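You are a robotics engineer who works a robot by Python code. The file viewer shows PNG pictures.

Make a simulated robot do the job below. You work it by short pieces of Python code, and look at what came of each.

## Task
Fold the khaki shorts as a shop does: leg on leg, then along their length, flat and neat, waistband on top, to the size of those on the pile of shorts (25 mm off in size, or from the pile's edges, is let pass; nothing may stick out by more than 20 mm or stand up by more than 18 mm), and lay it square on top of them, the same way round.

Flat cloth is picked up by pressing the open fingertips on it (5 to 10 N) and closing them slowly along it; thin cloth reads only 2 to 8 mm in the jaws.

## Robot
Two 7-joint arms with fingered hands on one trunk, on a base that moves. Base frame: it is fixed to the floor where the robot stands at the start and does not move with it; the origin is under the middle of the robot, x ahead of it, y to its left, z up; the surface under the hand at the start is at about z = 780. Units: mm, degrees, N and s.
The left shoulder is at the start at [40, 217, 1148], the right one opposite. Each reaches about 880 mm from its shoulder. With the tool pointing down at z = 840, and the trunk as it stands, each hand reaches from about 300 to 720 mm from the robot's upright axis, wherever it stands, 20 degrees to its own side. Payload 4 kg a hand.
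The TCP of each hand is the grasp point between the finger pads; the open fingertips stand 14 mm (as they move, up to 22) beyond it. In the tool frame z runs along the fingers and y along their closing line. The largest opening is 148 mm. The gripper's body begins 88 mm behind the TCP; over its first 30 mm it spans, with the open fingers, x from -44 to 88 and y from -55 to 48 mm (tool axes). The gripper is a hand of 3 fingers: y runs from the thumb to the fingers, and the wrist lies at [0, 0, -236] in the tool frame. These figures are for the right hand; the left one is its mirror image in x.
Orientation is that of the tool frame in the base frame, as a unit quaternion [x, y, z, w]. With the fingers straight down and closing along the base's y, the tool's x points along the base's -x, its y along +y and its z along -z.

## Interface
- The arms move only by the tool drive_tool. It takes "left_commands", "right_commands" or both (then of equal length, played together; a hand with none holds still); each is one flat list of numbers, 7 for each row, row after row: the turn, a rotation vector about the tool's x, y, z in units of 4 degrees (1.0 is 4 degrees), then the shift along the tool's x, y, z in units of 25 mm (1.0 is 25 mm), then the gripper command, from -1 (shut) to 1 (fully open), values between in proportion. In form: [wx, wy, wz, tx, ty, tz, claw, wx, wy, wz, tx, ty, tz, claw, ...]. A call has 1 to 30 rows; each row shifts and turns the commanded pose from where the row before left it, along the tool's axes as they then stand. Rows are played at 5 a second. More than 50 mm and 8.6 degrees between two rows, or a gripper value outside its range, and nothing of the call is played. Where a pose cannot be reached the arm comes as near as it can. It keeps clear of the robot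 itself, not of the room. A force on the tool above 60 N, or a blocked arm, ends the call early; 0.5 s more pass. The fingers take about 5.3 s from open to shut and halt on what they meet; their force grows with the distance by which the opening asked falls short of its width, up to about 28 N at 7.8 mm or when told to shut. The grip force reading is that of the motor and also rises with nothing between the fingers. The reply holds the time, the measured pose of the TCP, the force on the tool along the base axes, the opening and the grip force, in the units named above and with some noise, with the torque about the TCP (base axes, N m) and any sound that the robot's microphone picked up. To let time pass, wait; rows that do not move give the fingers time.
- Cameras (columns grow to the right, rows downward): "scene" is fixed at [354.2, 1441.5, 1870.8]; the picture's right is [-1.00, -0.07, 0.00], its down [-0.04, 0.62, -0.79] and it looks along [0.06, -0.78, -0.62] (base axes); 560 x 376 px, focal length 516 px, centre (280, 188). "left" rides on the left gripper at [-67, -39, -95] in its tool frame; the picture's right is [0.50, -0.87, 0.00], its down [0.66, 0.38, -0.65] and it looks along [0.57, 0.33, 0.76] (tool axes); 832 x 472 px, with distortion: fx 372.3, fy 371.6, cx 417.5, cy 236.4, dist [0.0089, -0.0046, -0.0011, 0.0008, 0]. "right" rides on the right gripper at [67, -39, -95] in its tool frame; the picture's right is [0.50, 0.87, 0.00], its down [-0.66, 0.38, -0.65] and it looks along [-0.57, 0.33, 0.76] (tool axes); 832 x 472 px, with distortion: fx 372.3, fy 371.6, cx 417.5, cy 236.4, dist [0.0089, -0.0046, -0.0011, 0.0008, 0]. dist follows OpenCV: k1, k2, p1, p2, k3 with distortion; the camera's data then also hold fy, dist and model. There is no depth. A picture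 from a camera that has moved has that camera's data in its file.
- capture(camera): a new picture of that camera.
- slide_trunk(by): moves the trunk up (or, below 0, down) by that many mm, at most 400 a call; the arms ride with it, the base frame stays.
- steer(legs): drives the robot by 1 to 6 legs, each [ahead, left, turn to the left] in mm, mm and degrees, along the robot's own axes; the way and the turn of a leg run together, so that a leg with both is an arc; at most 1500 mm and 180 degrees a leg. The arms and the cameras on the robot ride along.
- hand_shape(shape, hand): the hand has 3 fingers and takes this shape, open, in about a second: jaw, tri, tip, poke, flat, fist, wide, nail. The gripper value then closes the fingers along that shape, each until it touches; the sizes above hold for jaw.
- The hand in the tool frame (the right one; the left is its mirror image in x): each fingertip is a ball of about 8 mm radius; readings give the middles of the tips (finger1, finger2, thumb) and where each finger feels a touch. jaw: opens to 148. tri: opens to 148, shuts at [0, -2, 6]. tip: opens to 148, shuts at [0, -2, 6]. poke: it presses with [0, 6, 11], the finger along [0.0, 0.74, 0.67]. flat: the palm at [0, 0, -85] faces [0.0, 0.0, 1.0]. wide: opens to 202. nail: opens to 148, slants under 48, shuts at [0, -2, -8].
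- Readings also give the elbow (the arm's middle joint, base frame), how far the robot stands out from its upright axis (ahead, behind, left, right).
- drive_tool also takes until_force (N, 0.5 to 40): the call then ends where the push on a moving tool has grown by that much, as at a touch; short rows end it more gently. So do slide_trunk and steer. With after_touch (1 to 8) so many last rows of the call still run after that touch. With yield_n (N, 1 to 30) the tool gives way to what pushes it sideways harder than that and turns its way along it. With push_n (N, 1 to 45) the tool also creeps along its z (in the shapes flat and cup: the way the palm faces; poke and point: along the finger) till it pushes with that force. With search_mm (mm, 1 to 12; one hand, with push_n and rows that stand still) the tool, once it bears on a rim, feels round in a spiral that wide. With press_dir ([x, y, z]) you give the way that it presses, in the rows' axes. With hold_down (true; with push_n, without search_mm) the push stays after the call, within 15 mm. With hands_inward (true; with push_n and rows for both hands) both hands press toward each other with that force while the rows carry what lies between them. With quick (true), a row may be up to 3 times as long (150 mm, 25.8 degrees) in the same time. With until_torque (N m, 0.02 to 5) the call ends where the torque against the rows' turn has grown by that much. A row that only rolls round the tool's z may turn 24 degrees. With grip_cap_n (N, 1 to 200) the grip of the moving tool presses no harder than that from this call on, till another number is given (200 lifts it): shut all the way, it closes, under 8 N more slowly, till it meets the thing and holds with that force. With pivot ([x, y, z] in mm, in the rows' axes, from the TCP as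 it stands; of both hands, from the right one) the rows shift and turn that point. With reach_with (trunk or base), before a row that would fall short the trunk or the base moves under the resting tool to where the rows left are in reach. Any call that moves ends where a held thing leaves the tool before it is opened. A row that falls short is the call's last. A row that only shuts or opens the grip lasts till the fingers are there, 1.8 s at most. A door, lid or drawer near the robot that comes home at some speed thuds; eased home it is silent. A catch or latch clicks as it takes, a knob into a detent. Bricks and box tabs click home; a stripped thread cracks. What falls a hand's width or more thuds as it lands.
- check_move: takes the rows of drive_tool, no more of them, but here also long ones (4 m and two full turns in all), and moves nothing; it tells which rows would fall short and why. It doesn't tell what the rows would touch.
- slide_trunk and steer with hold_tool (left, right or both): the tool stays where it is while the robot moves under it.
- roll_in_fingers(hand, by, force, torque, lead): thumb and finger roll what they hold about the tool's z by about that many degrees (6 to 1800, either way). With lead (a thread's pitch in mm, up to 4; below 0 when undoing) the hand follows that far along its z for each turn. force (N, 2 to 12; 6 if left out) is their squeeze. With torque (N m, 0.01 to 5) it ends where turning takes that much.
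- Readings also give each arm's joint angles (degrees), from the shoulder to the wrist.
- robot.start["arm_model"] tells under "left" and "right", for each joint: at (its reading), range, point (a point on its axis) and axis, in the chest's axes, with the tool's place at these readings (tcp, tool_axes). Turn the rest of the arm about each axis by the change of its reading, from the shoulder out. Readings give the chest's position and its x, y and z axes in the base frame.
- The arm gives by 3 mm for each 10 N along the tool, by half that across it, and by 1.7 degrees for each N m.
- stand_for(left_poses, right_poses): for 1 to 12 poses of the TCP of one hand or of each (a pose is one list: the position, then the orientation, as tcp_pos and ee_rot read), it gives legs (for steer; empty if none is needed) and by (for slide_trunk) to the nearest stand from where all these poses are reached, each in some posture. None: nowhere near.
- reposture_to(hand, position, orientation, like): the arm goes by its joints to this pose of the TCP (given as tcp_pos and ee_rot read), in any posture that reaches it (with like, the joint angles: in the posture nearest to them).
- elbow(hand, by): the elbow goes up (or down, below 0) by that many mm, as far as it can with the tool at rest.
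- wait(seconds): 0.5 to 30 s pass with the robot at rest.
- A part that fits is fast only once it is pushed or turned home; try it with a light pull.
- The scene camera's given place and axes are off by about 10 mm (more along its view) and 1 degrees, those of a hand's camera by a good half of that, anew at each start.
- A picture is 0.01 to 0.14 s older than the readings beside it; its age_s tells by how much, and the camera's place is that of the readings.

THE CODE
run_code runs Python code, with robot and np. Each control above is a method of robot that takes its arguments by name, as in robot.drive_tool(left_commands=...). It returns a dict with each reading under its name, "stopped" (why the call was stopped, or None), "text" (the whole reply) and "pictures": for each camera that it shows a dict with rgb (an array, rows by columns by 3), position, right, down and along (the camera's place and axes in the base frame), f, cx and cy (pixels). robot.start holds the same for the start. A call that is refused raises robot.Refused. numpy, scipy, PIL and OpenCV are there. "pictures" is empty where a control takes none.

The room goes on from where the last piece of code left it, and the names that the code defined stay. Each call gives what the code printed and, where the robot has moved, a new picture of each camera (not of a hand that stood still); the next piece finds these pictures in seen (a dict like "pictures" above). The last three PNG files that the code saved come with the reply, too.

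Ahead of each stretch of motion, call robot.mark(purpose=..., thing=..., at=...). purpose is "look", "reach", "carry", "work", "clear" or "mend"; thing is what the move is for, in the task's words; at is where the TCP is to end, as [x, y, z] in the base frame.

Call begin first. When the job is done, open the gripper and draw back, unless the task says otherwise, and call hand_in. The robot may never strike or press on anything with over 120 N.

Request:
begin()

```text
The code runs in /workdir/runs/start0.
clock: 0.0
left_tcp_pos: [323.5, 391.8, 1094.5]
left_ee_rot: [-0.001, 1.0, 0.0, -0.001]
left_wrist_force: [0.0, 0.0, 0.0]
left_moment: [0.0, 0.0, 0.0]
left_gripper_width: 148.0
left_grip_force: 0.0
left_shape: jaw
left_fingertips: [[-71.1, 40.8, 6.3], [71.0, 41.1, 6.3], [0.1, -82.3, 5.6]]
left_joint angles: [-5.6, 116.1, 23.7, 121.0, -94.7, 109.9, -87.5]
left_elbow: [84.0, 539.0, 1316.0]
right_tcp_pos: [448.1, 70.1, 1107.1]
right_ee_rot: [0.002, 1.0, 0.001, 0.0]
right_wrist_force: [0.0, 0.0, 0.0]
right_moment: [0.0, 0.0, 0.0]
right_gripper_width: 148.0
right_grip_force: 0.0
right_shape: jaw
right_fingertips: [[71.1, 40.9, 6.1], [-70.6, 40.8, 6.0], [-0.3, -81.6, 6.0]]
right_joint angles: [114.6, 2.1, -87.9, 81.1, -106.3, 118.6, 130.8]
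right_elbow: [372.0, -200.0, 1302.0]
trunk travel left (down, up): [-319.0, 187.0]
robot x, y, heading: [1.8, 2.3, 0.0]
stands out: [530.0, 280.0, 620.0, 280.0]
chest position: [4.2, 2.4, 1147.3]
chest axes: [[1.0, 0.0, -0.0036], [0.0, 1.0, -0.0021], [0.0036, 0.0021, 1.0]]
at 0 s; pictures: scene, right, left
```

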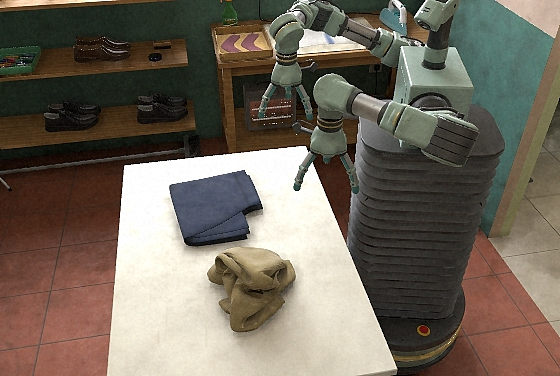

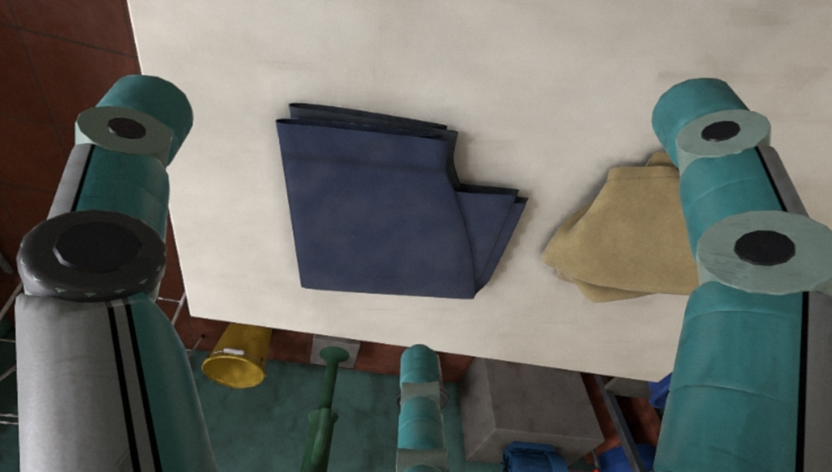

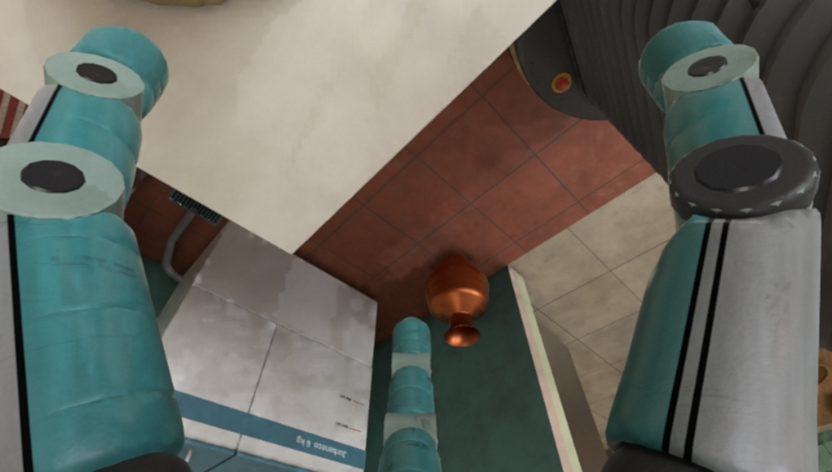

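```python
import numpy as np, cv2
from PIL import Image
from scipy.spatial.transform import Rotation as Rot
S=robot.start
print(S.keys())
for k,v in S['pictures'].items():
    print(k,{a:(b if a!='rgb' else b.shape) for a,b in v.items()})
print(S['arm_model'])
im=S['pictures']['scene']['rgb']
Image.fromarray(im[130:376,90:410]).resize((1280,984),Image.BICUBIC).save('a.png')
Image.fromarray(S['pictures']['right']['rgb'][60:340,240:720]).resize((1440,840),Image.BICUBIC).save('b.png')
```

```text
dict_keys(['stopped', 'text', 'clock', 'left_tcp_pos', 'left_ee_rot', 'left_wrist_force', 'left_moment', 'left_gripper_width', 'left_grip_force', 'left_shape', 'left_fingertips', 'left_joint angles', 'left_elbow', 'right_tcp_pos', 'right_ee_rot', 'right_wrist_force', 'right_moment', 'right_gripper_width', 'right_grip_force', 'right_shape', 'right_fingertips', 'right_joint angles', 'right_elbow', 'trunk travel left (down, up)', 'robot x, y, heading', 'stands out', 'chest position', 'chest axes', 'pictures', 'arm_model'])
scene {'position': array([ 354.2, 1441.5, 1870.8]), 'right': array([-0.9975, -0.0704,  0.    ]), 'down': array([-0.0435,  0.616 , -0.7865]), 'along': array([ 0.0554, -0.7846, -0.6176]), 'f': 516.5, 'cx': 280.0, 'cy': 188.0, 'age_s': 0.116, 'rgb': (376, 560, 3)}
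right {'position': array([ 379.9,   31.4, 1201.3]), 'right': array([-0.4974,  0.8675,  0.001 ]), 'down': array([0.6554, 0.375 , 0.6556]), 'along': array([ 0.5683,  0.3268, -0.7551]), 'f': 372.3, 'cx': 417.5, 'cy': 236.4, 'fy': 371.6, 'dist': array([ 0.0089, -0.0046, -0.0011,  0.0008,  0.    ]), 'model': 'radial', 'age_s': 0.105, 'rgb': (472, 832, 3)}
left {'position': array([ 391.3,  353. , 1188.9]), 'right': array([-4.988e-01, -8.667e-01,  1.000e-04]), 'down': array([-0.6561,  0.3777,  0.6534]), 'along': array([-0.5664,  0.3258, -0.757 ]), 'f': 372.3, 'cx': 417.5, 'cy': 236.4, 'fy': 371.6, 'dist': array([ 0.0089, -0.0046, -0.0011,  0.0008,  0.    ]), 'model': 'radial', 'age_s': 0.116, 'rgb': (472, 832, 3)}
{'left': {'at': [-5.59, 116.05, 23.67, 121.04, -94.72, 109.89, -87.49], 'range': [[-66.0, 170.0], [-23.0, 147.0], [-147.0, 147.0], [2.0, 144.0], [-164.0, 164.0], [-164.0, 164.0], [-172.0, 172.0]], 'point': [[35.8, 144.0, 1.3], [35.8, 214.1, 1.4], [40.3, 312.5, 49.5], [79.3, 536.6, 170.0], [165.2, 502.4, 186.2], [314.2, 386.3, 187.6], [314.5, 386.5, 132.6]], 'axis': [[0.0, -1.0, -0.0021], [0.9956, 0.0002, -0.0938], [-0.0412, -0.8975, -0.4392], [0.3226, 0.4041, -0.856], [-0.789, 0.6144, -0.0073], [0.0337, 0.8634, 0.5035], [-0.0058, -0.0036, 1.0]], 'slides': [False, False, False, False, False, False, False], 'tcp': [315.5, 387.2, -48.1], 'tool_axes': [[-1.0, -0.0016, -0.0058], [-0.0016, 1.0, 0.0036], [0.0058, 0.0036, -1.0]]}, 'right': {'at': [114.64, 2.09, -87.88, 81.06, -106.26, 118.58, 130.85], 'range': [[-66.0, 170.0], [-23.0, 147.0], [-147.0, 147.0], [2.0, 144.0], [-164.0, 164.0], [-164.0, 164.0], [-172.0, 172.0]], 'point': [[35.8, -148.8, 0.6], [35.8, -219.0, 0.5], [135.2, -223.1, 46.5], [367.6, -202.6, 155.4], [408.5, -121.2, 177.9], [438.3, 64.0, 199.7], [438.7, 64.4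, 144.7]], 'axis': [[0.0, -1.0, -0.0021], [0.4203, 0.0019, -0.9074], [0.9068, -0.0374, 0.4199], [-0.4212, -0.0388, 0.9061], [0.1582, 0.9806, 0.1156], [-0.5611, 0.6595, -0.5002], [0.0071, 0.006, -1.0]], 'slides': [False, False, False, False, False, False, False], 'tcp': [440.0, 65.4, -35.9], 'tool_axes': [[-1.0, 0.0026, -0.0071], [0.0026, 1.0, 0.006], [0.0071, 0.006, -1.0]]}}
at 0 s; pictures: a.png, b.png
```

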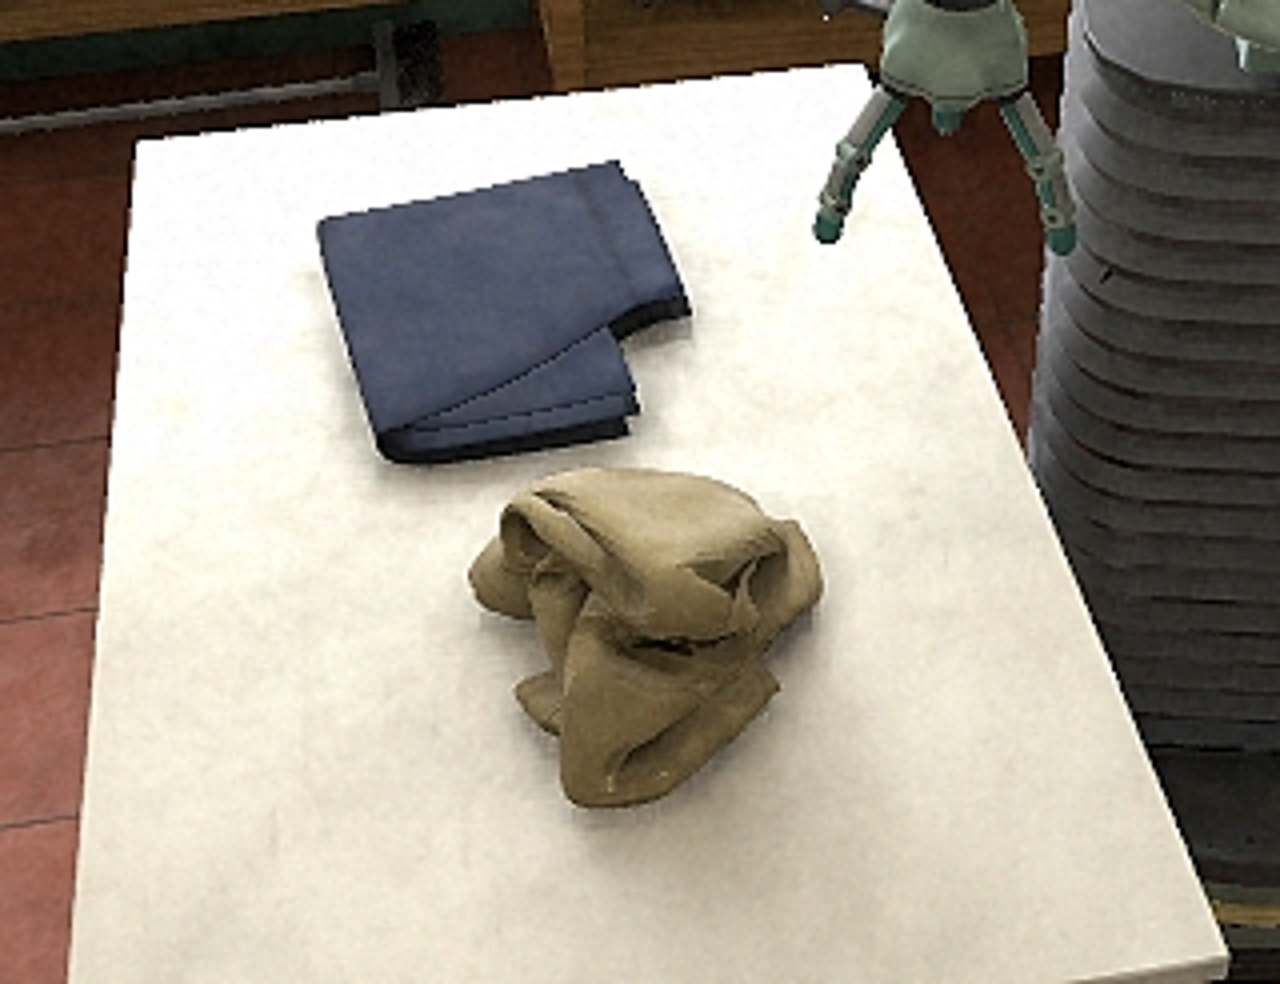

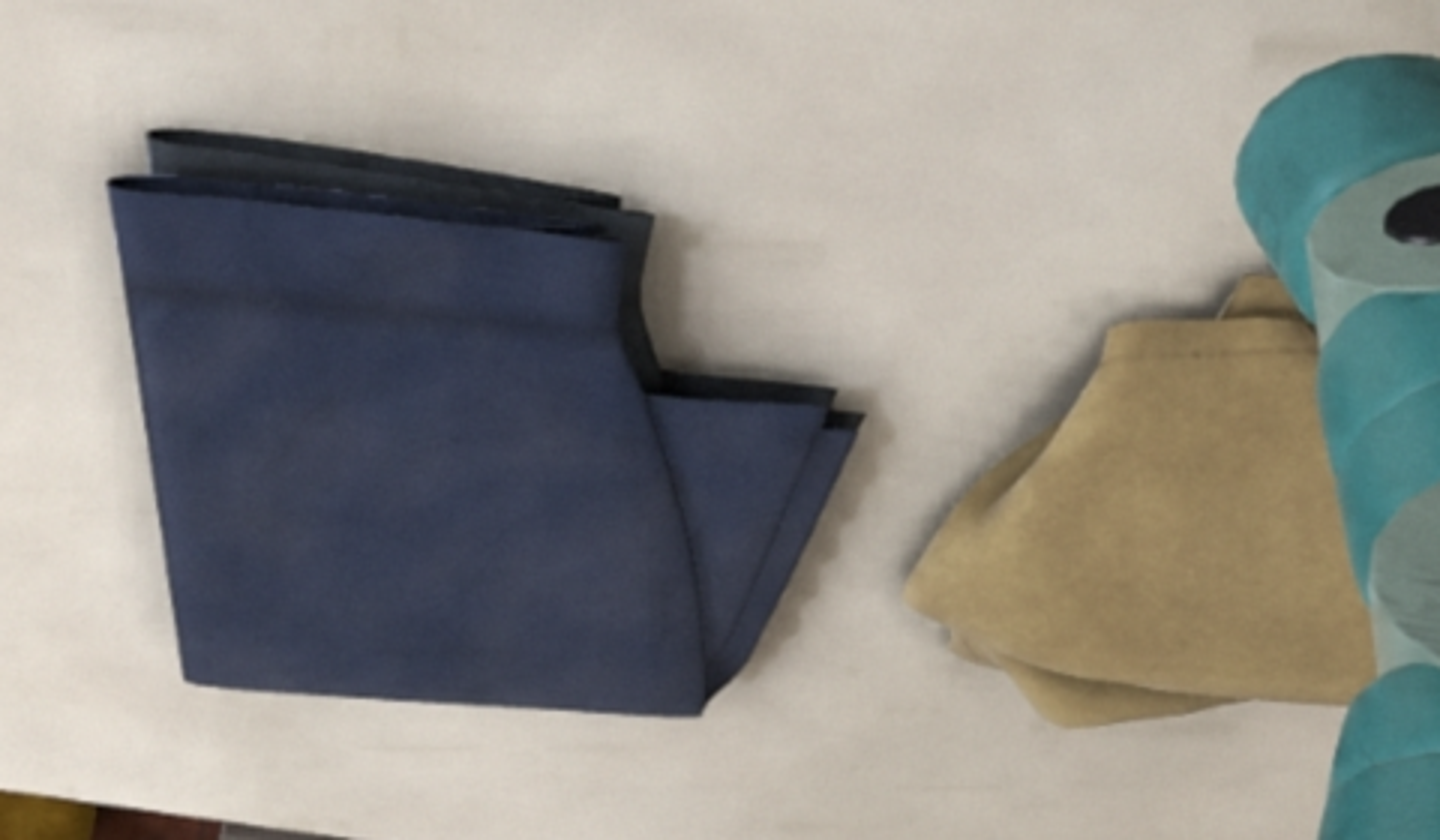

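```python
def ray(c,u,v):
    if 'dist' in c:
        K=np.array([[c['f'],0,c['cx']],[0,c.get('fy',c['f']),c['cy']],[0,0,1]])
        p=cv2.undistortPoints(np.array([[[u,v]]],float),K,np.array(c['dist'],float))[0,0]
    else: p=((u-c['cx'])/c['f'],(v-c['cy'])/c['f'])
    d=c['along']+p[0]*c['right']+p[1]*c['down']
    return d/np.linalg.norm(d)
def hit(c,u,v,z=780):
    d=ray(c,u,v); return c['position']+d*(z-c['position'][2])/d[2]
def proj(c,P):
    P=np.asarray(P,float); q=P-c['position']
    z=q@c['along']; x=q@c['right']/z; y=q@c['down']/z
    if 'dist' in c:
        k1,k2,p1,p2,k3=c['dist']; r2=np.minimum(x*x+y*y,4); g=1+k1*r2+k2*r2*r2
        x,y=x*g+2*p1*x*y+p2*(r2+2*x*x), y*g+p1*(r2+2*y*y)+2*p2*x*y
    u=c['cx']+c['f']*x; v=c['cy']+c.get('fy',c['f'])*y
    u=np.where(z>1,u,-1e4); v=np.where(z>1,v,-1e4)
    return np.stack([u,v],-1)
def tri(obs):
    A=np.zeros((3,3)); b=np.zeros(3)
    for c,u,v in obs:
        d=ray(c,u,v); M=np.eye(3)-np.outer(d,d); A+=M; b+=M@c['position']
    P=np.linalg.solve(A,b)
    return P,[float(np.linalg.norm(np.cross(P-c['position'],ray(c,u,v)))) for c,u,v in obs]
def topdown(c,z=780,xr=(200,950),yr=(-450,750),s=1.0,grid=50,fn=None):
    # picture: up = +x, left = +y
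    xs=np.arange(xr[1],xr[0],-1/s); ys=np.arange(yr[1],yr[0],-1/s)
    Y,X=np.meshgrid(ys,xs); P=np.stack([X,Y,np.full_like(X,z)],-1)
    uv=proj(c,P).astype(np.float32)
    o=cv2.remap(np.ascontiguousarray(c['rgb']),uv[...,0],uv[...,1],cv2.INTER_CUBIC)
    if grid:
        g=o.copy()
        for x in range(int(np.ceil(xr[0]/grid))*grid,xr[1],grid):
            r=int((xr[1]-x)*s); cv2.line(g,(0,r),(o.shape[1],r),(255,0,0),1)
        for y in range(int(np.ceil(yr[0]/grid))*grid,yr[1],grid):
            r=int((yr[1]-y)*s); cv2.line(g,(r,0),(r,o.shape[0]),(255,0,0),1)
        o=cv2.addWeighted(o,0.8,g,0.2,0)
        for x in range(int(np.ceil(xr[0]/grid))*grid,xr[1],grid):
            cv2.putText(o,str(x),(2,int((xr[1]-x)*s)-2),0,0.42,(255,0,0),1)
        for y in range(int(np.ceil(yr[0]/grid))*grid,yr[1],grid):
            cv2.putText(o,str(y),(int((yr[1]-y)*s)+2,12),0,0.42,(255,0,0),1)
    if fn: Image.fromarray(o).save(fn)
    return o
sc0=S['pictures']['scene']; r0=S['pictures']['right']; l0=S['pictures']['left']
topdown(sc0,fn='a.png',xr=(150,950),yr=(-500,850));topdown(r0,fn='b.png',xr=(150,950),yr=(-500,850));topdown(l0,fn='c.png',xr=(150,950),yr=(-500,850))
```

```text
at 0 s; pictures: a.png, b.png, c.png
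```

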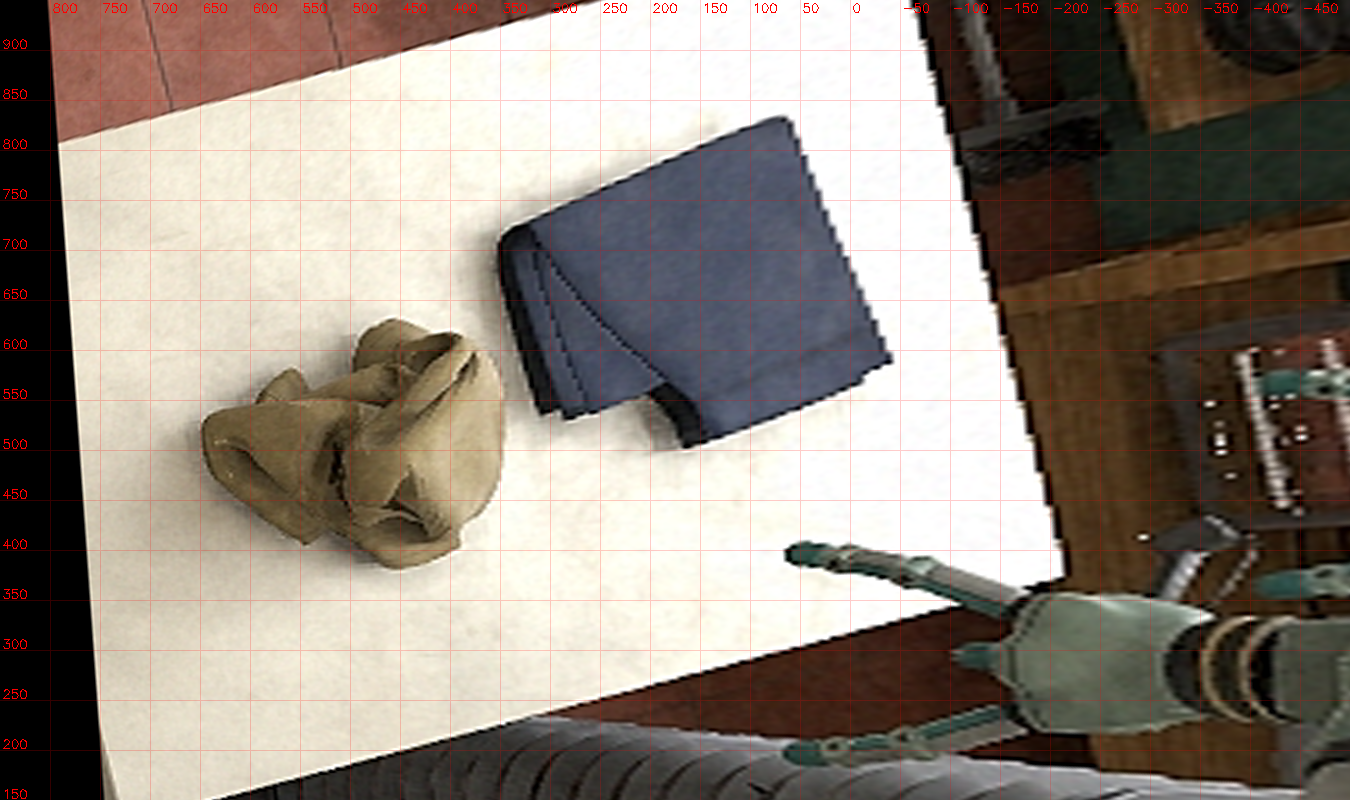

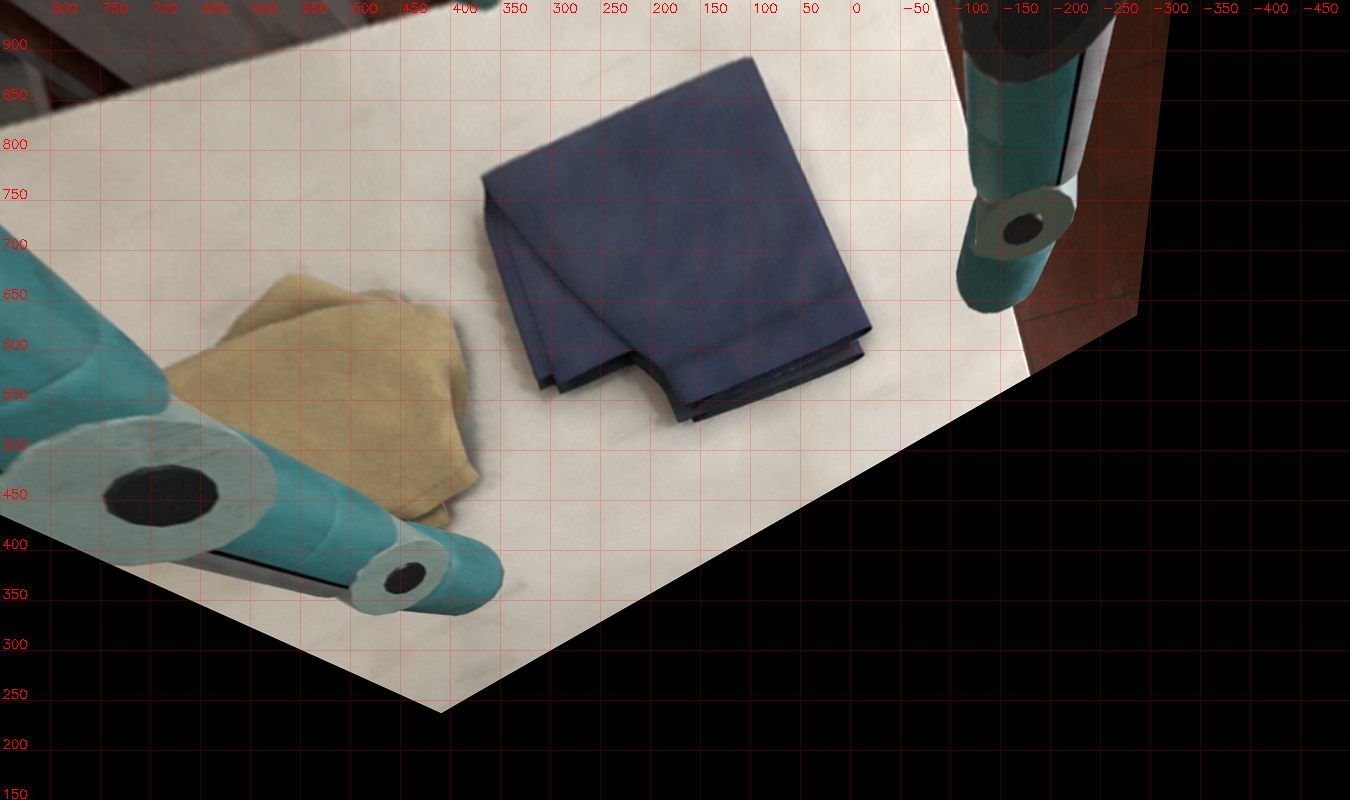

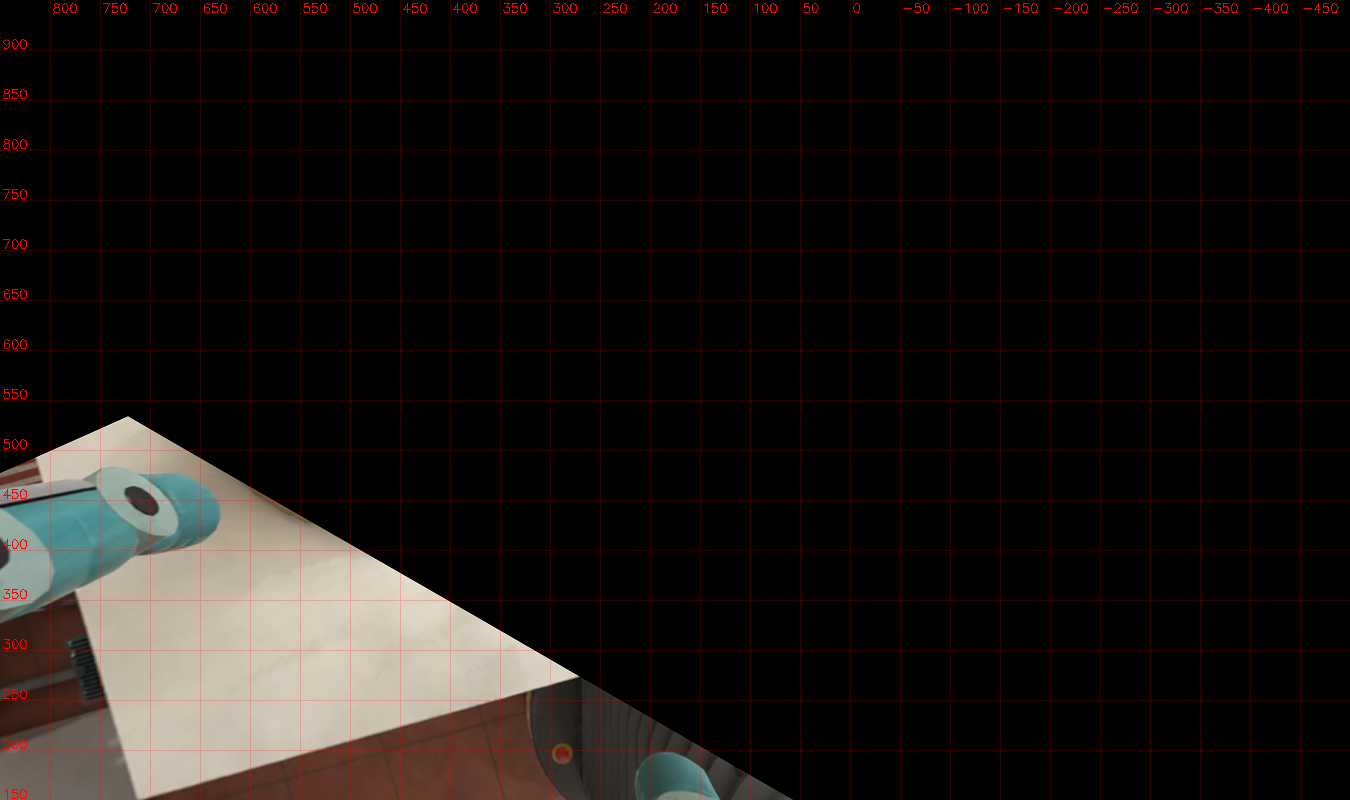

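```python
import time
def cap(name,n=1):
    cs=[robot.capture(camera=name)['pictures'][name] for i in range(n)]
    c=dict(cs[-1]); c['rgb']=np.mean([k['rgb'].astype(float) for k in cs],0).round().astype(np.uint8); return c
sc0=cap('scene',6); r0=cap('right',2)
def crop(c,x0,y0,x1,y1,s,fn,gam=1.0,tick=20):
    a=c['rgb'][y0:y1,x0:x1]
    a=(255*(a/255.)**gam).astype(np.uint8)
    o=cv2.resize(a,None,fx=s,fy=s,interpolation=cv2.INTER_CUBIC)
    for u in range((x0//tick+1)*tick,x1,tick):
        p=int((u-x0+.5)*s); cv2.line(o,(p,0),(p,8),(255,0,0),1); cv2.putText(o,str(u),(p-12,20),0,0.4,(255,0,0),1)
    for v in range((y0//tick+1)*tick,y1,tick):
        p=int((v-y0+.5)*s); cv2.line(o,(0,p),(8,p),(255,0,0),1); cv2.putText(o,str(v),(10,p+4),0,0.4,(255,0,0),1)
    if fn: Image.fromarray(o).save(fn)
    return o
crop(sc0,195,235,310,345,9,'a.png',0.8,10)
crop(sc0,155,155,280,260,9,'b.png',0.55,10)
crop(r0,260,85,545,315,4.5,'c.png',0.5,20)
```

```text
at 0 s; pictures: a.png, b.png, c.png
```

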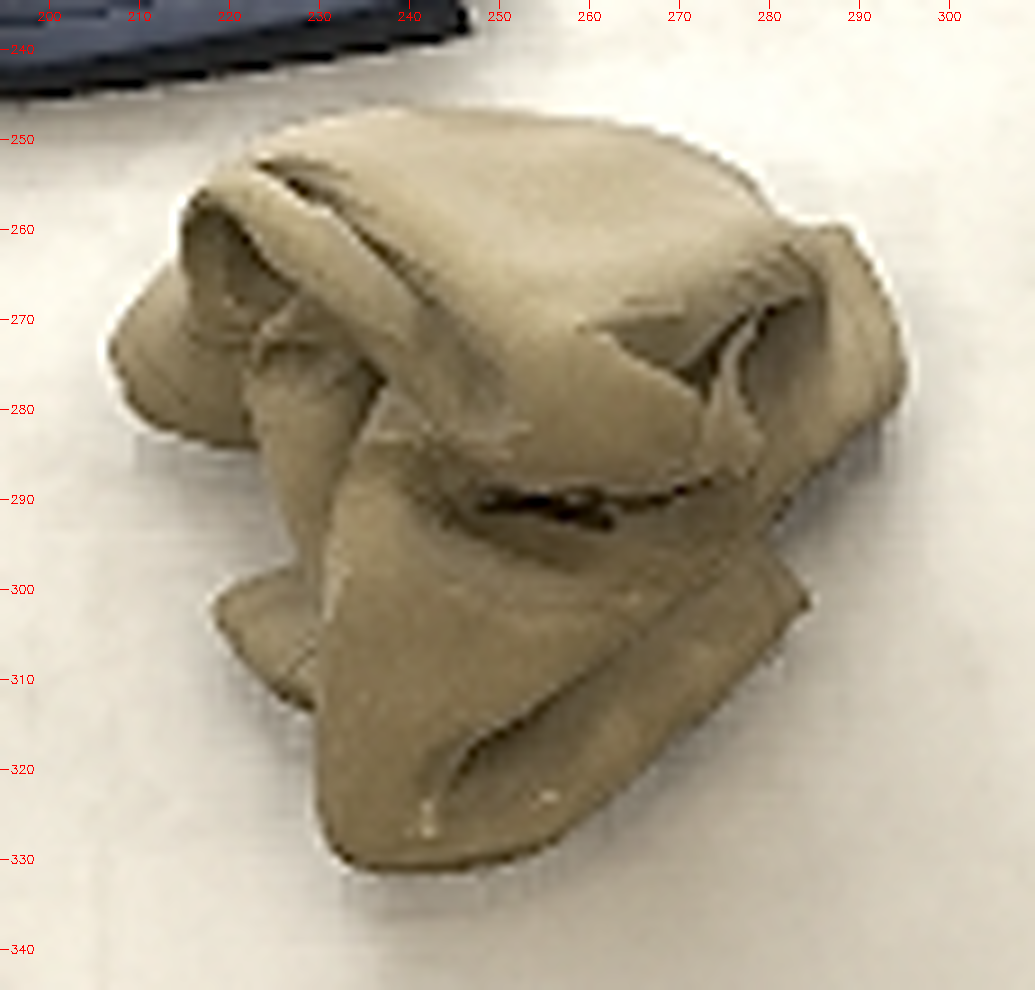

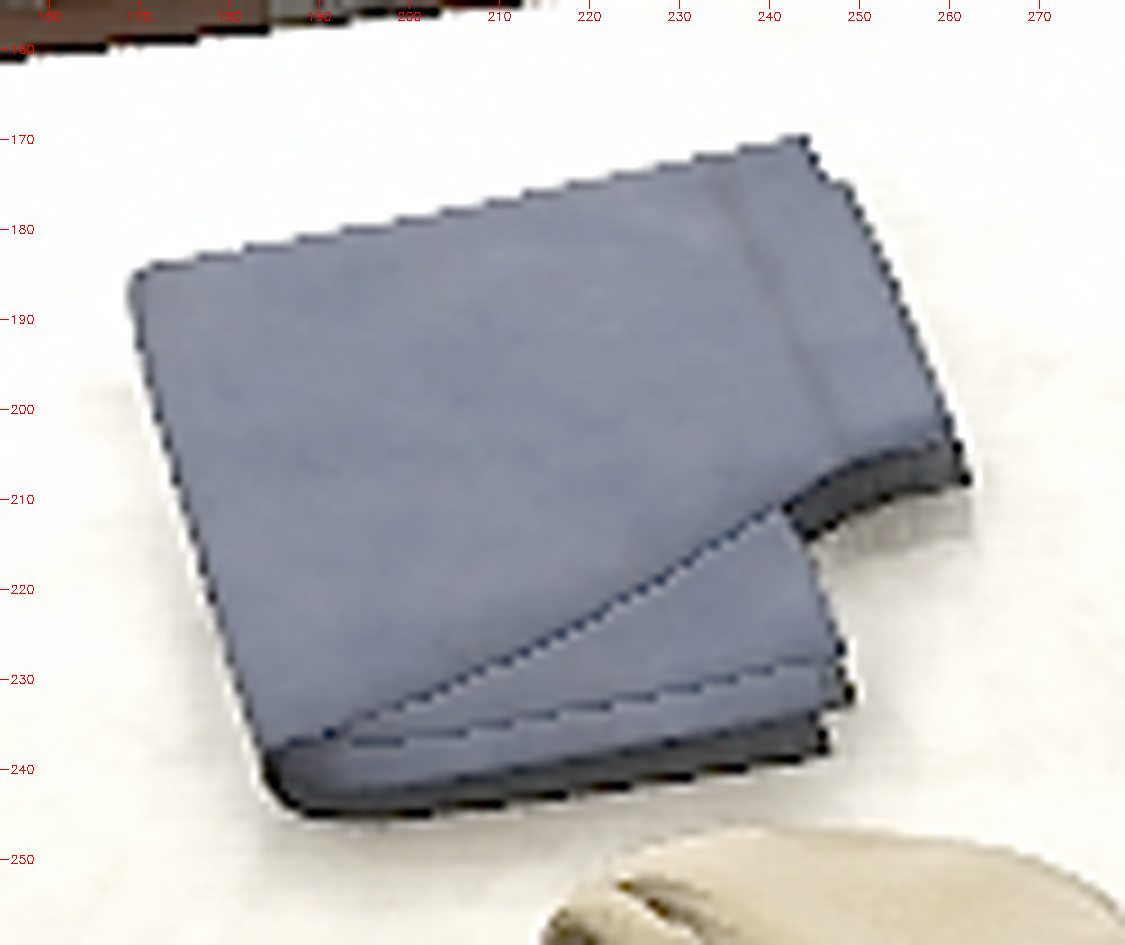

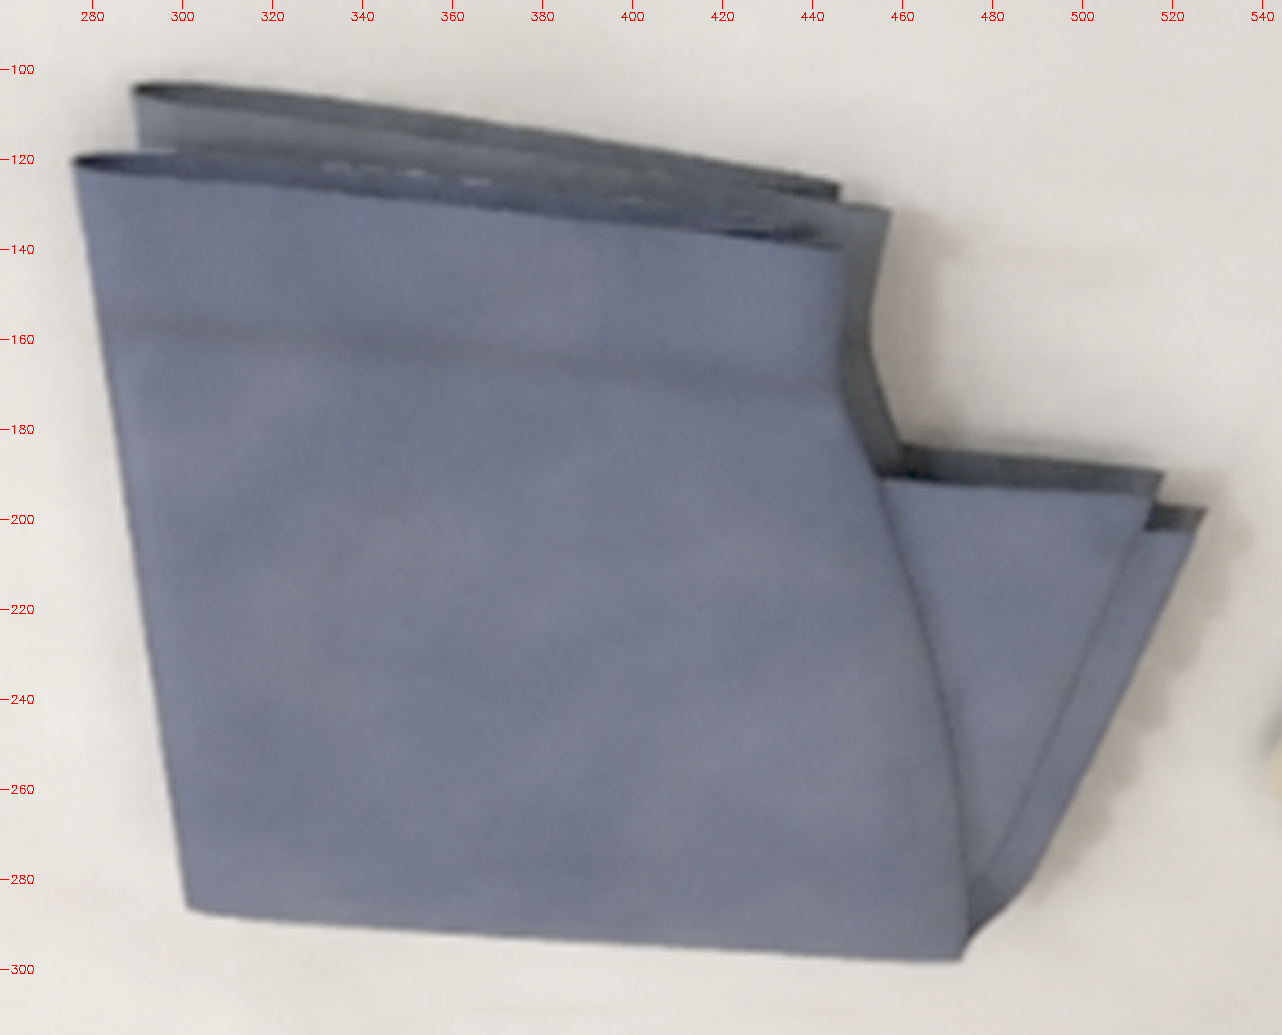

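```python
TH=np.radians(15.0)
RT=Rot.from_euler('z',TH)
def W(p): return RT.apply(np.array(p,float))      # table frame (u,v,z) -> base
def T(p): return RT.inv().apply(np.array(p,float))
last=dict(S)
def show(r):
    for h in ('left','right'):
        R=RT.inv()*Rot.from_quat(r[h+'_ee_rot']); M=R.as_matrix()
        print(h,'uvz',T(r[h+'_tcp_pos']).round(1),'z',M[:,2].round(2),'y',M[:,1].round(2),'F',T(r[h+'_wrist_force']).round(1),'w',r[h+'_gripper_width'],'g',r[h+'_grip_force'],'q',r[h+'_joint angles'])
    b=r['robot x, y, heading']; print('t',r['clock'],'stopped',r['stopped'],'base',T([b[0],b[1],0])[:2].round(1),b[2],'chest z',r['chest position'][2])
def leg_to(u,v,hd):
    b=last['robot x, y, heading']; D=W([u,v,0])[:2]-np.array(b[:2]); th=np.radians(hd-b[2])
    a=-(np.radians(b[2])+th/2); k=(th/2)/np.sin(th/2) if abs(th)>1e-6 else 1
    d=np.array([[np.cos(a),-np.sin(a)],[np.sin(a),np.cos(a)]])@D*k
    return [float(d[0]),float(d[1]),float(np.degrees(th))]
lg=leg_to(10,340,15); print(lg)
robot.mark(purpose='reach',thing='khaki shorts',at=W([456,408,1107]).round().tolist())
last=robot.steer(legs=[lg]); print(last['text']); show(last)
```

```text
[-36.653853737828726, 337.31361006427665, 14.999999999999998]
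clock: 3.2
left_tcp_pos: [133.6, 788.9, 1094.9]
left_ee_rot: [-0.129, 0.992, 0.0, -0.002]
left_wrist_force: [0.1, -1.0, 0.5]
left_moment: [0.18, 0.02, -0.01]
left_gripper_width: 148.0
left_grip_force: 0.0
left_shape: jaw
left_fingertips: [[-71.1, 40.8, 6.3], [71.0, 41.1, 6.3], [0.1, -82.3, 5.6]]
left_joint angles: [-5.7, 116.2, 23.7, 121.0, -94.6, 109.9, -87.5]
left_elbow: [-136.0, 871.0, 1316.0]
right_tcp_pos: [336.2, 509.6, 1107.4]
right_ee_rot: [-0.127, 0.992, 0.001, -0.001]
right_wrist_force: [-0.4, 0.3, 0.2]
right_moment: [-0.05, -0.07, -0.02]
right_gripper_width: 148.0
right_grip_force: 0.1
right_shape: jaw
right_fingertips: [[71.1, 40.9, 6.1], [-70.6, 40.8, 6.0], [-0.3, -81.6, 6.0]]
right_joint angles: [114.7, 2.1, -87.9, 80.9, -106.2, 118.7, 130.7]
right_elbow: [331.0, 230.0, 1302.0]
trunk travel left (down, up): [-319.0, 187.0]
robot x, y, heading: [-76.9, 324.8, 14.7]
stands out: [530.0, 280.0, 620.0, 280.0]
chest position: [-76.2, 331.3, 1147.3]
chest axes: [[0.967, 0.2548, -0.0037], [-0.2548, 0.967, -0.0015], [0.0032, 0.0024, 1.0]]
left uvz [ 333.2  727.4 1094.9] z [-0.  0. -1.] y [0. 1. 0.] F [-0.2 -1.   0.5] w 148.0 g 0.0 q [-5.7, 116.2, 23.7, 121.0, -94.6, 109.9, -87.5]
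right uvz [ 456.6  405.2 1107.4] z [-0.  0. -1.] y [0.01 1.   0.  ] F [-0.3  0.4  0.2] w 148.0 g 0.1 q [114.7, 2.1, -87.9, 80.9, -106.2, 118.7, 130.7]
t 3.2 stopped None base [  9.8 333.6] 14.7 chest z 1147.3
at 3 s; pictures: scene, right, left
```

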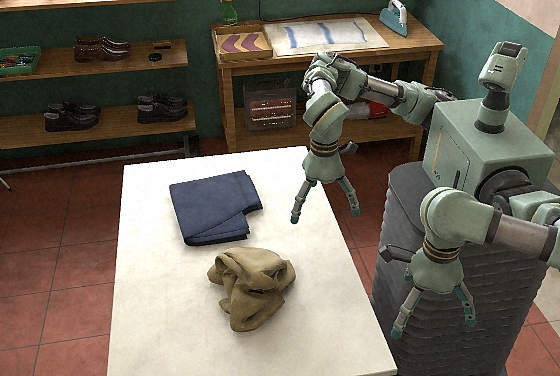

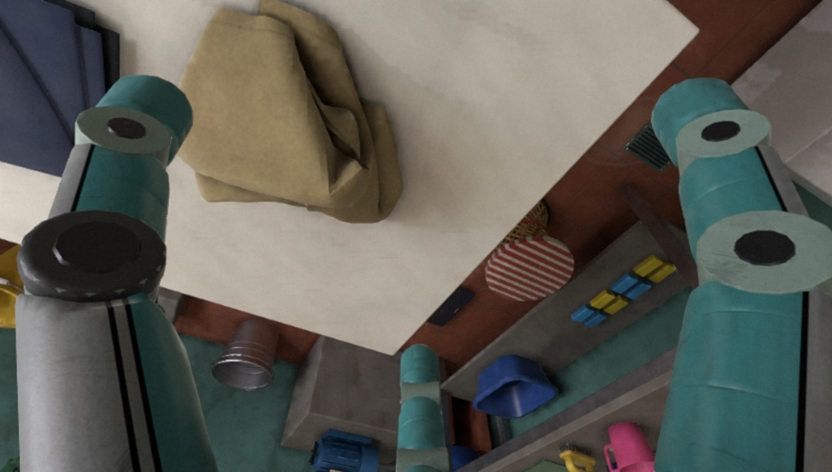

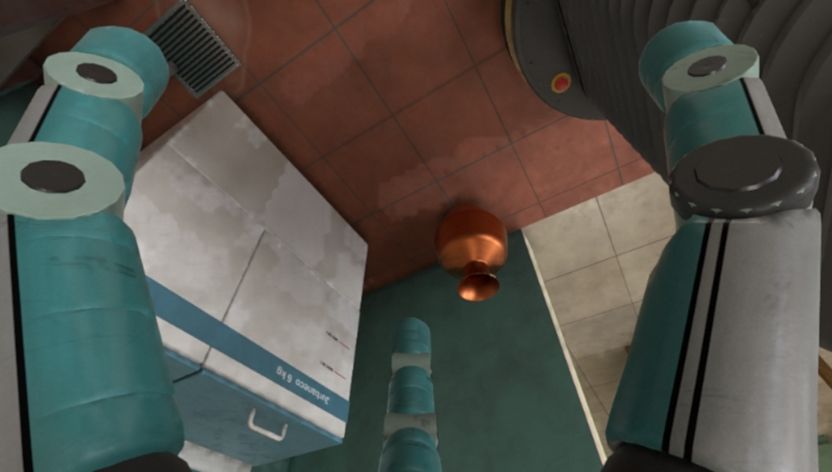

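```python
r1=cap('right',3); sc1=cap('scene',4); l1=cap('left',1)
crop(r1,160,0,420,235,4.5,'a.png',0.9,20)
def tdn(c,z=780,ur=(300,1030),vr=(-330,680),s=1.2,grid=50,fn=None,gam=1.0):
    c2=dict(c)
    for k in ('position','right','down','along'): c2[k]=T(c[k])
    if gam!=1: c2['rgb']=(255*(c['rgb']/255.)**gam).astype(np.uint8)
    return topdown(c2,z,ur,vr,s,grid,fn)
tdn(r1,fn='b.png'); tdn(sc1,fn='c.png')
```

```text
at 3 s; pictures: a.png, b.png, c.png
```

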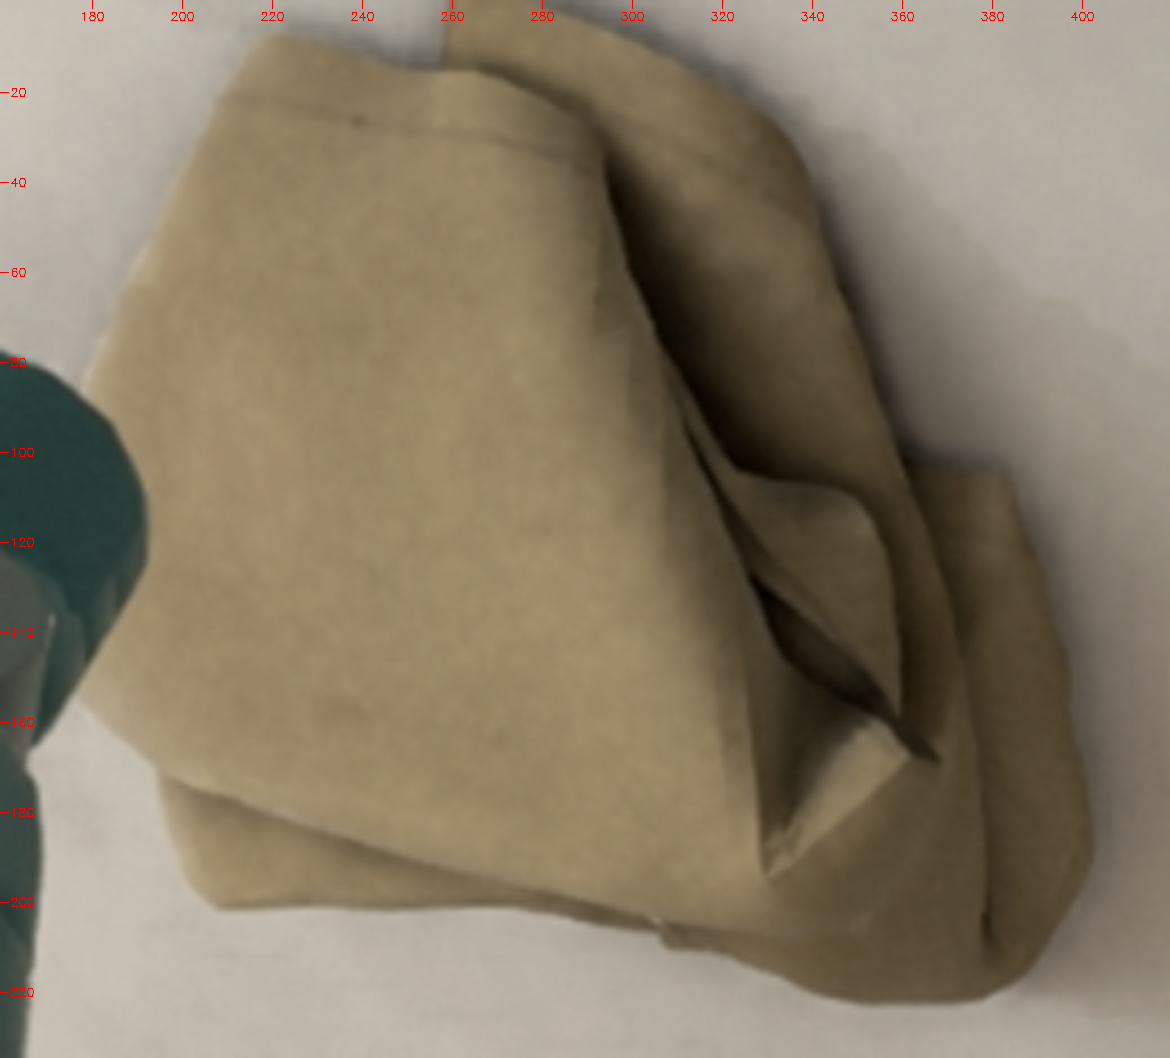

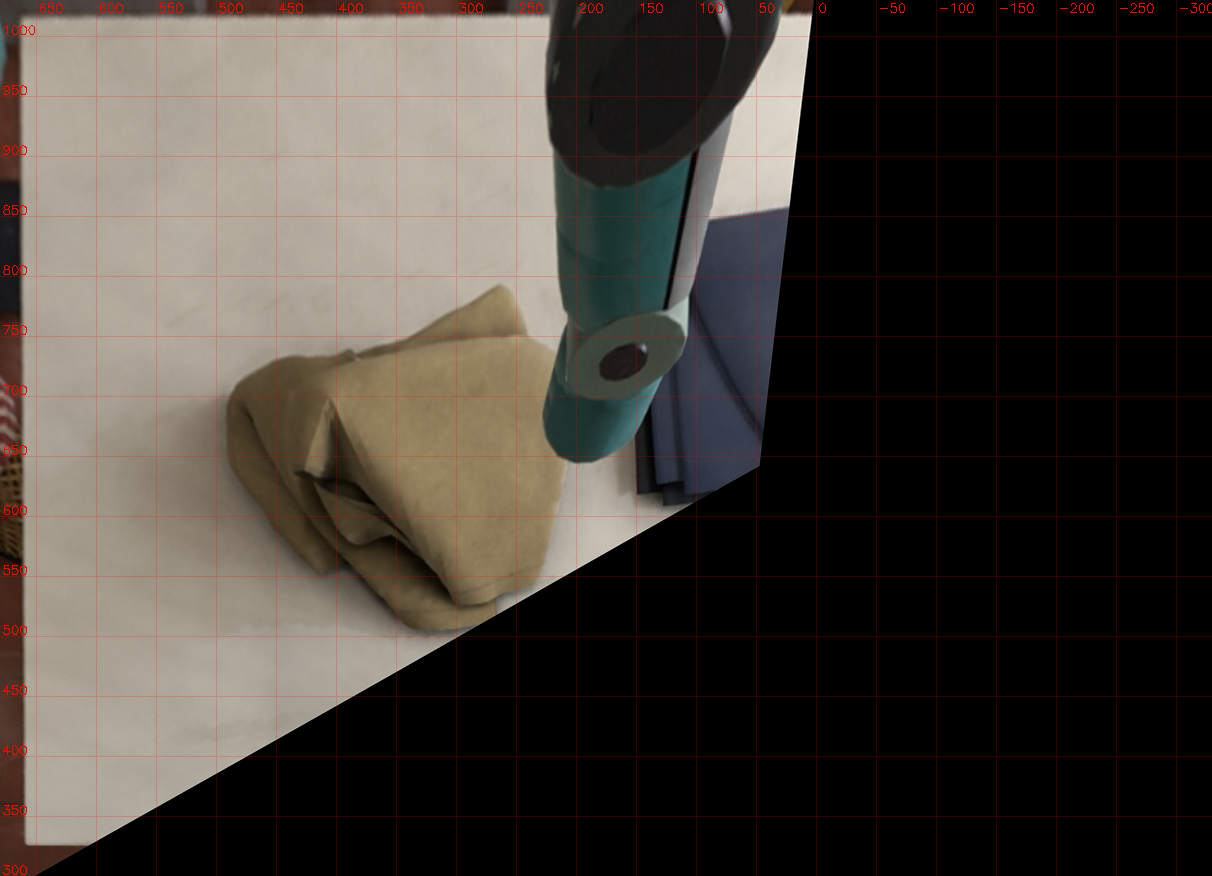

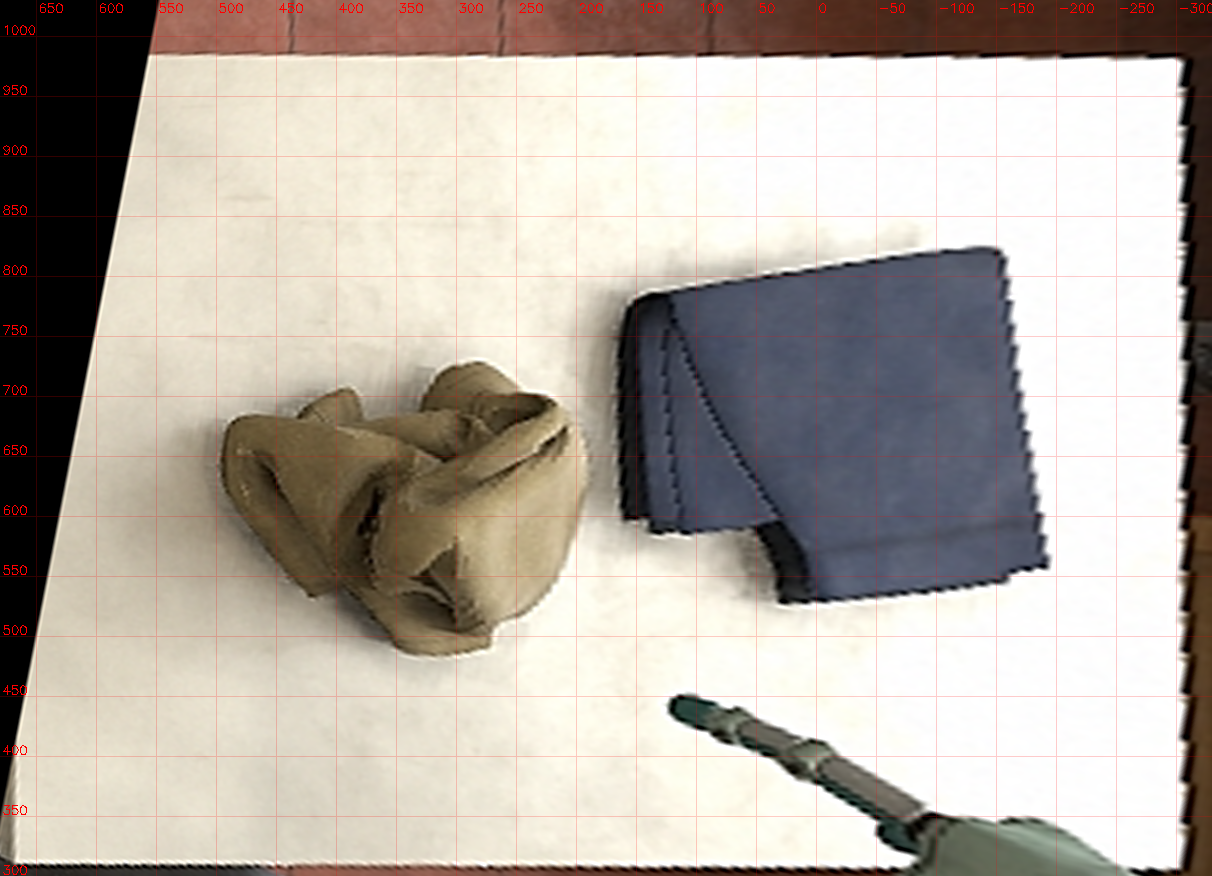

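```python
from scipy.spatial.transform import Slerp
R0=Rot.from_quat([0,1,0,0])
def ori(yaw=0,tilt=0,tdir=0):
    """table-frame orientation: fingers down, tool y turned by yaw from +v; then fingers leaned by tilt toward azimuth tdir (0=+u, 90=+v)"""
    a=np.radians(tdir); ax=np.array([np.sin(a),-np.cos(a),0])
    return Rot.from_rotvec(ax*np.radians(tilt))*Rot.from_euler('z',yaw,degrees=True)*R0
def cur(h): return T(last[h+'_tcp_pos']), RT.inv()*Rot.from_quat(last[h+'_ee_rot'])
grip={'left':1.0,'right':1.0}
def g_of(w): return float(np.clip(w/74-1,-1,1))
def rows_from(h,poses,start=None):
    p,R=start or cur(h); out=[]
    for (p2,R2,g) in poses:
        p2=np.array(p2,float)
        w=np.degrees((R.inv()*R2).as_rotvec())/4; t=R.inv().apply(p2-p)/25
        out+= [*map(float,w),*map(float,t),float(g)]; p,R=p2,R2
    return out
def path(h,wps,n=None,step=40,rstep=7.5,start=None,ease=True):
    """wps: list of (p,R,g); smooth-ish piecewise path resampled to n rows"""
    p,R=start or cur(h); P=[p]; Rs=[R]; G=[grip[h]]
    for w in wps:
        P.append(np.array(w[0],float)); Rs.append(w[1] if w[1] is not None else Rs[-1]); G.append(w[2] if len(w)>2 and w[2] is not None else G[-1])
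    c=[max(np.linalg.norm(P[i+1]-P[i])/step,np.degrees((Rs[i].inv()*Rs[i+1]).magnitude())/rstep,1e-3) for i in range(len(P)-1)]
    s=np.r_[0,np.cumsum(c)]
    if n is None: n=max(1,int(np.ceil(s[-1]*(1.12 if ease else 1))))
    t=np.arange(1,n+1)/n
    if ease and n>=5:
        v=np.ones(n); v[0]=v[-1]=0.55; t=np.cumsum(v)/v.sum()
    t=np.clip(t*s[-1],0,s[-1]); sl=Slerp(s,Rot.concatenate(Rs)); P=np.array(P)
    return [(np.array([np.interp(x,s,P[:,k]) for k in range(3)]),sl(x),float(np.interp(x,s,G))) for x in t]
def play(L=None,R=None,check=False,**kw):
    global last
    n=max(len(L or []),len(R or []))
    if L: L=L+[L[-1]]*(n-len(L))
    if R: R=R+[R[-1]]*(n-len(R))
    a={}
    if L: a['left_commands']=rows_from('left',L)
    if R: a['right_commands']=rows_from('right',R)
    if check:
        r=robot.check_move(**a); print(r['text']); return r
    last=robot.drive_tool(**a,**kw)
    if L: grip['left']=L[-1][2]
    if R: grip['right']=R[-1][2]
    show(last); return last
def both(Lw,Rw,**k):
    n=max(len(path('left',Lw,**k)),len(path('right',Rw,**k)))
    k.pop('n',None)
    return path('left',Lw,n=n,**k),path('right',Rw,n=n,**k)
def mark(purpose,thing,at): robot.mark(purpose=purpose,thing=thing,at=W(at).round().tolist())
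L=path('left',[((680,450,1000),ori(75,5,0),1)])
print(len(L)); play(L=L,check=True)
```

```text
13
left hand would fall short: row 9, 10, 11, 12, 13 (row 9: joint 1, 2 at its end (1 is at the shoulder); short by 11.0 mm and 2.0 degrees; another posture of the arm reaches the last pose; with reach_with the robot looks for a place from which the rows are in reach)
left fingertips at the last pose, as now bent (base frame): [[499.0, 681.0, 994.0], [499.0, 539.0, 991.0], [622.0, 610.0, 1003.0]]
at 3 s; pictures: scene
```

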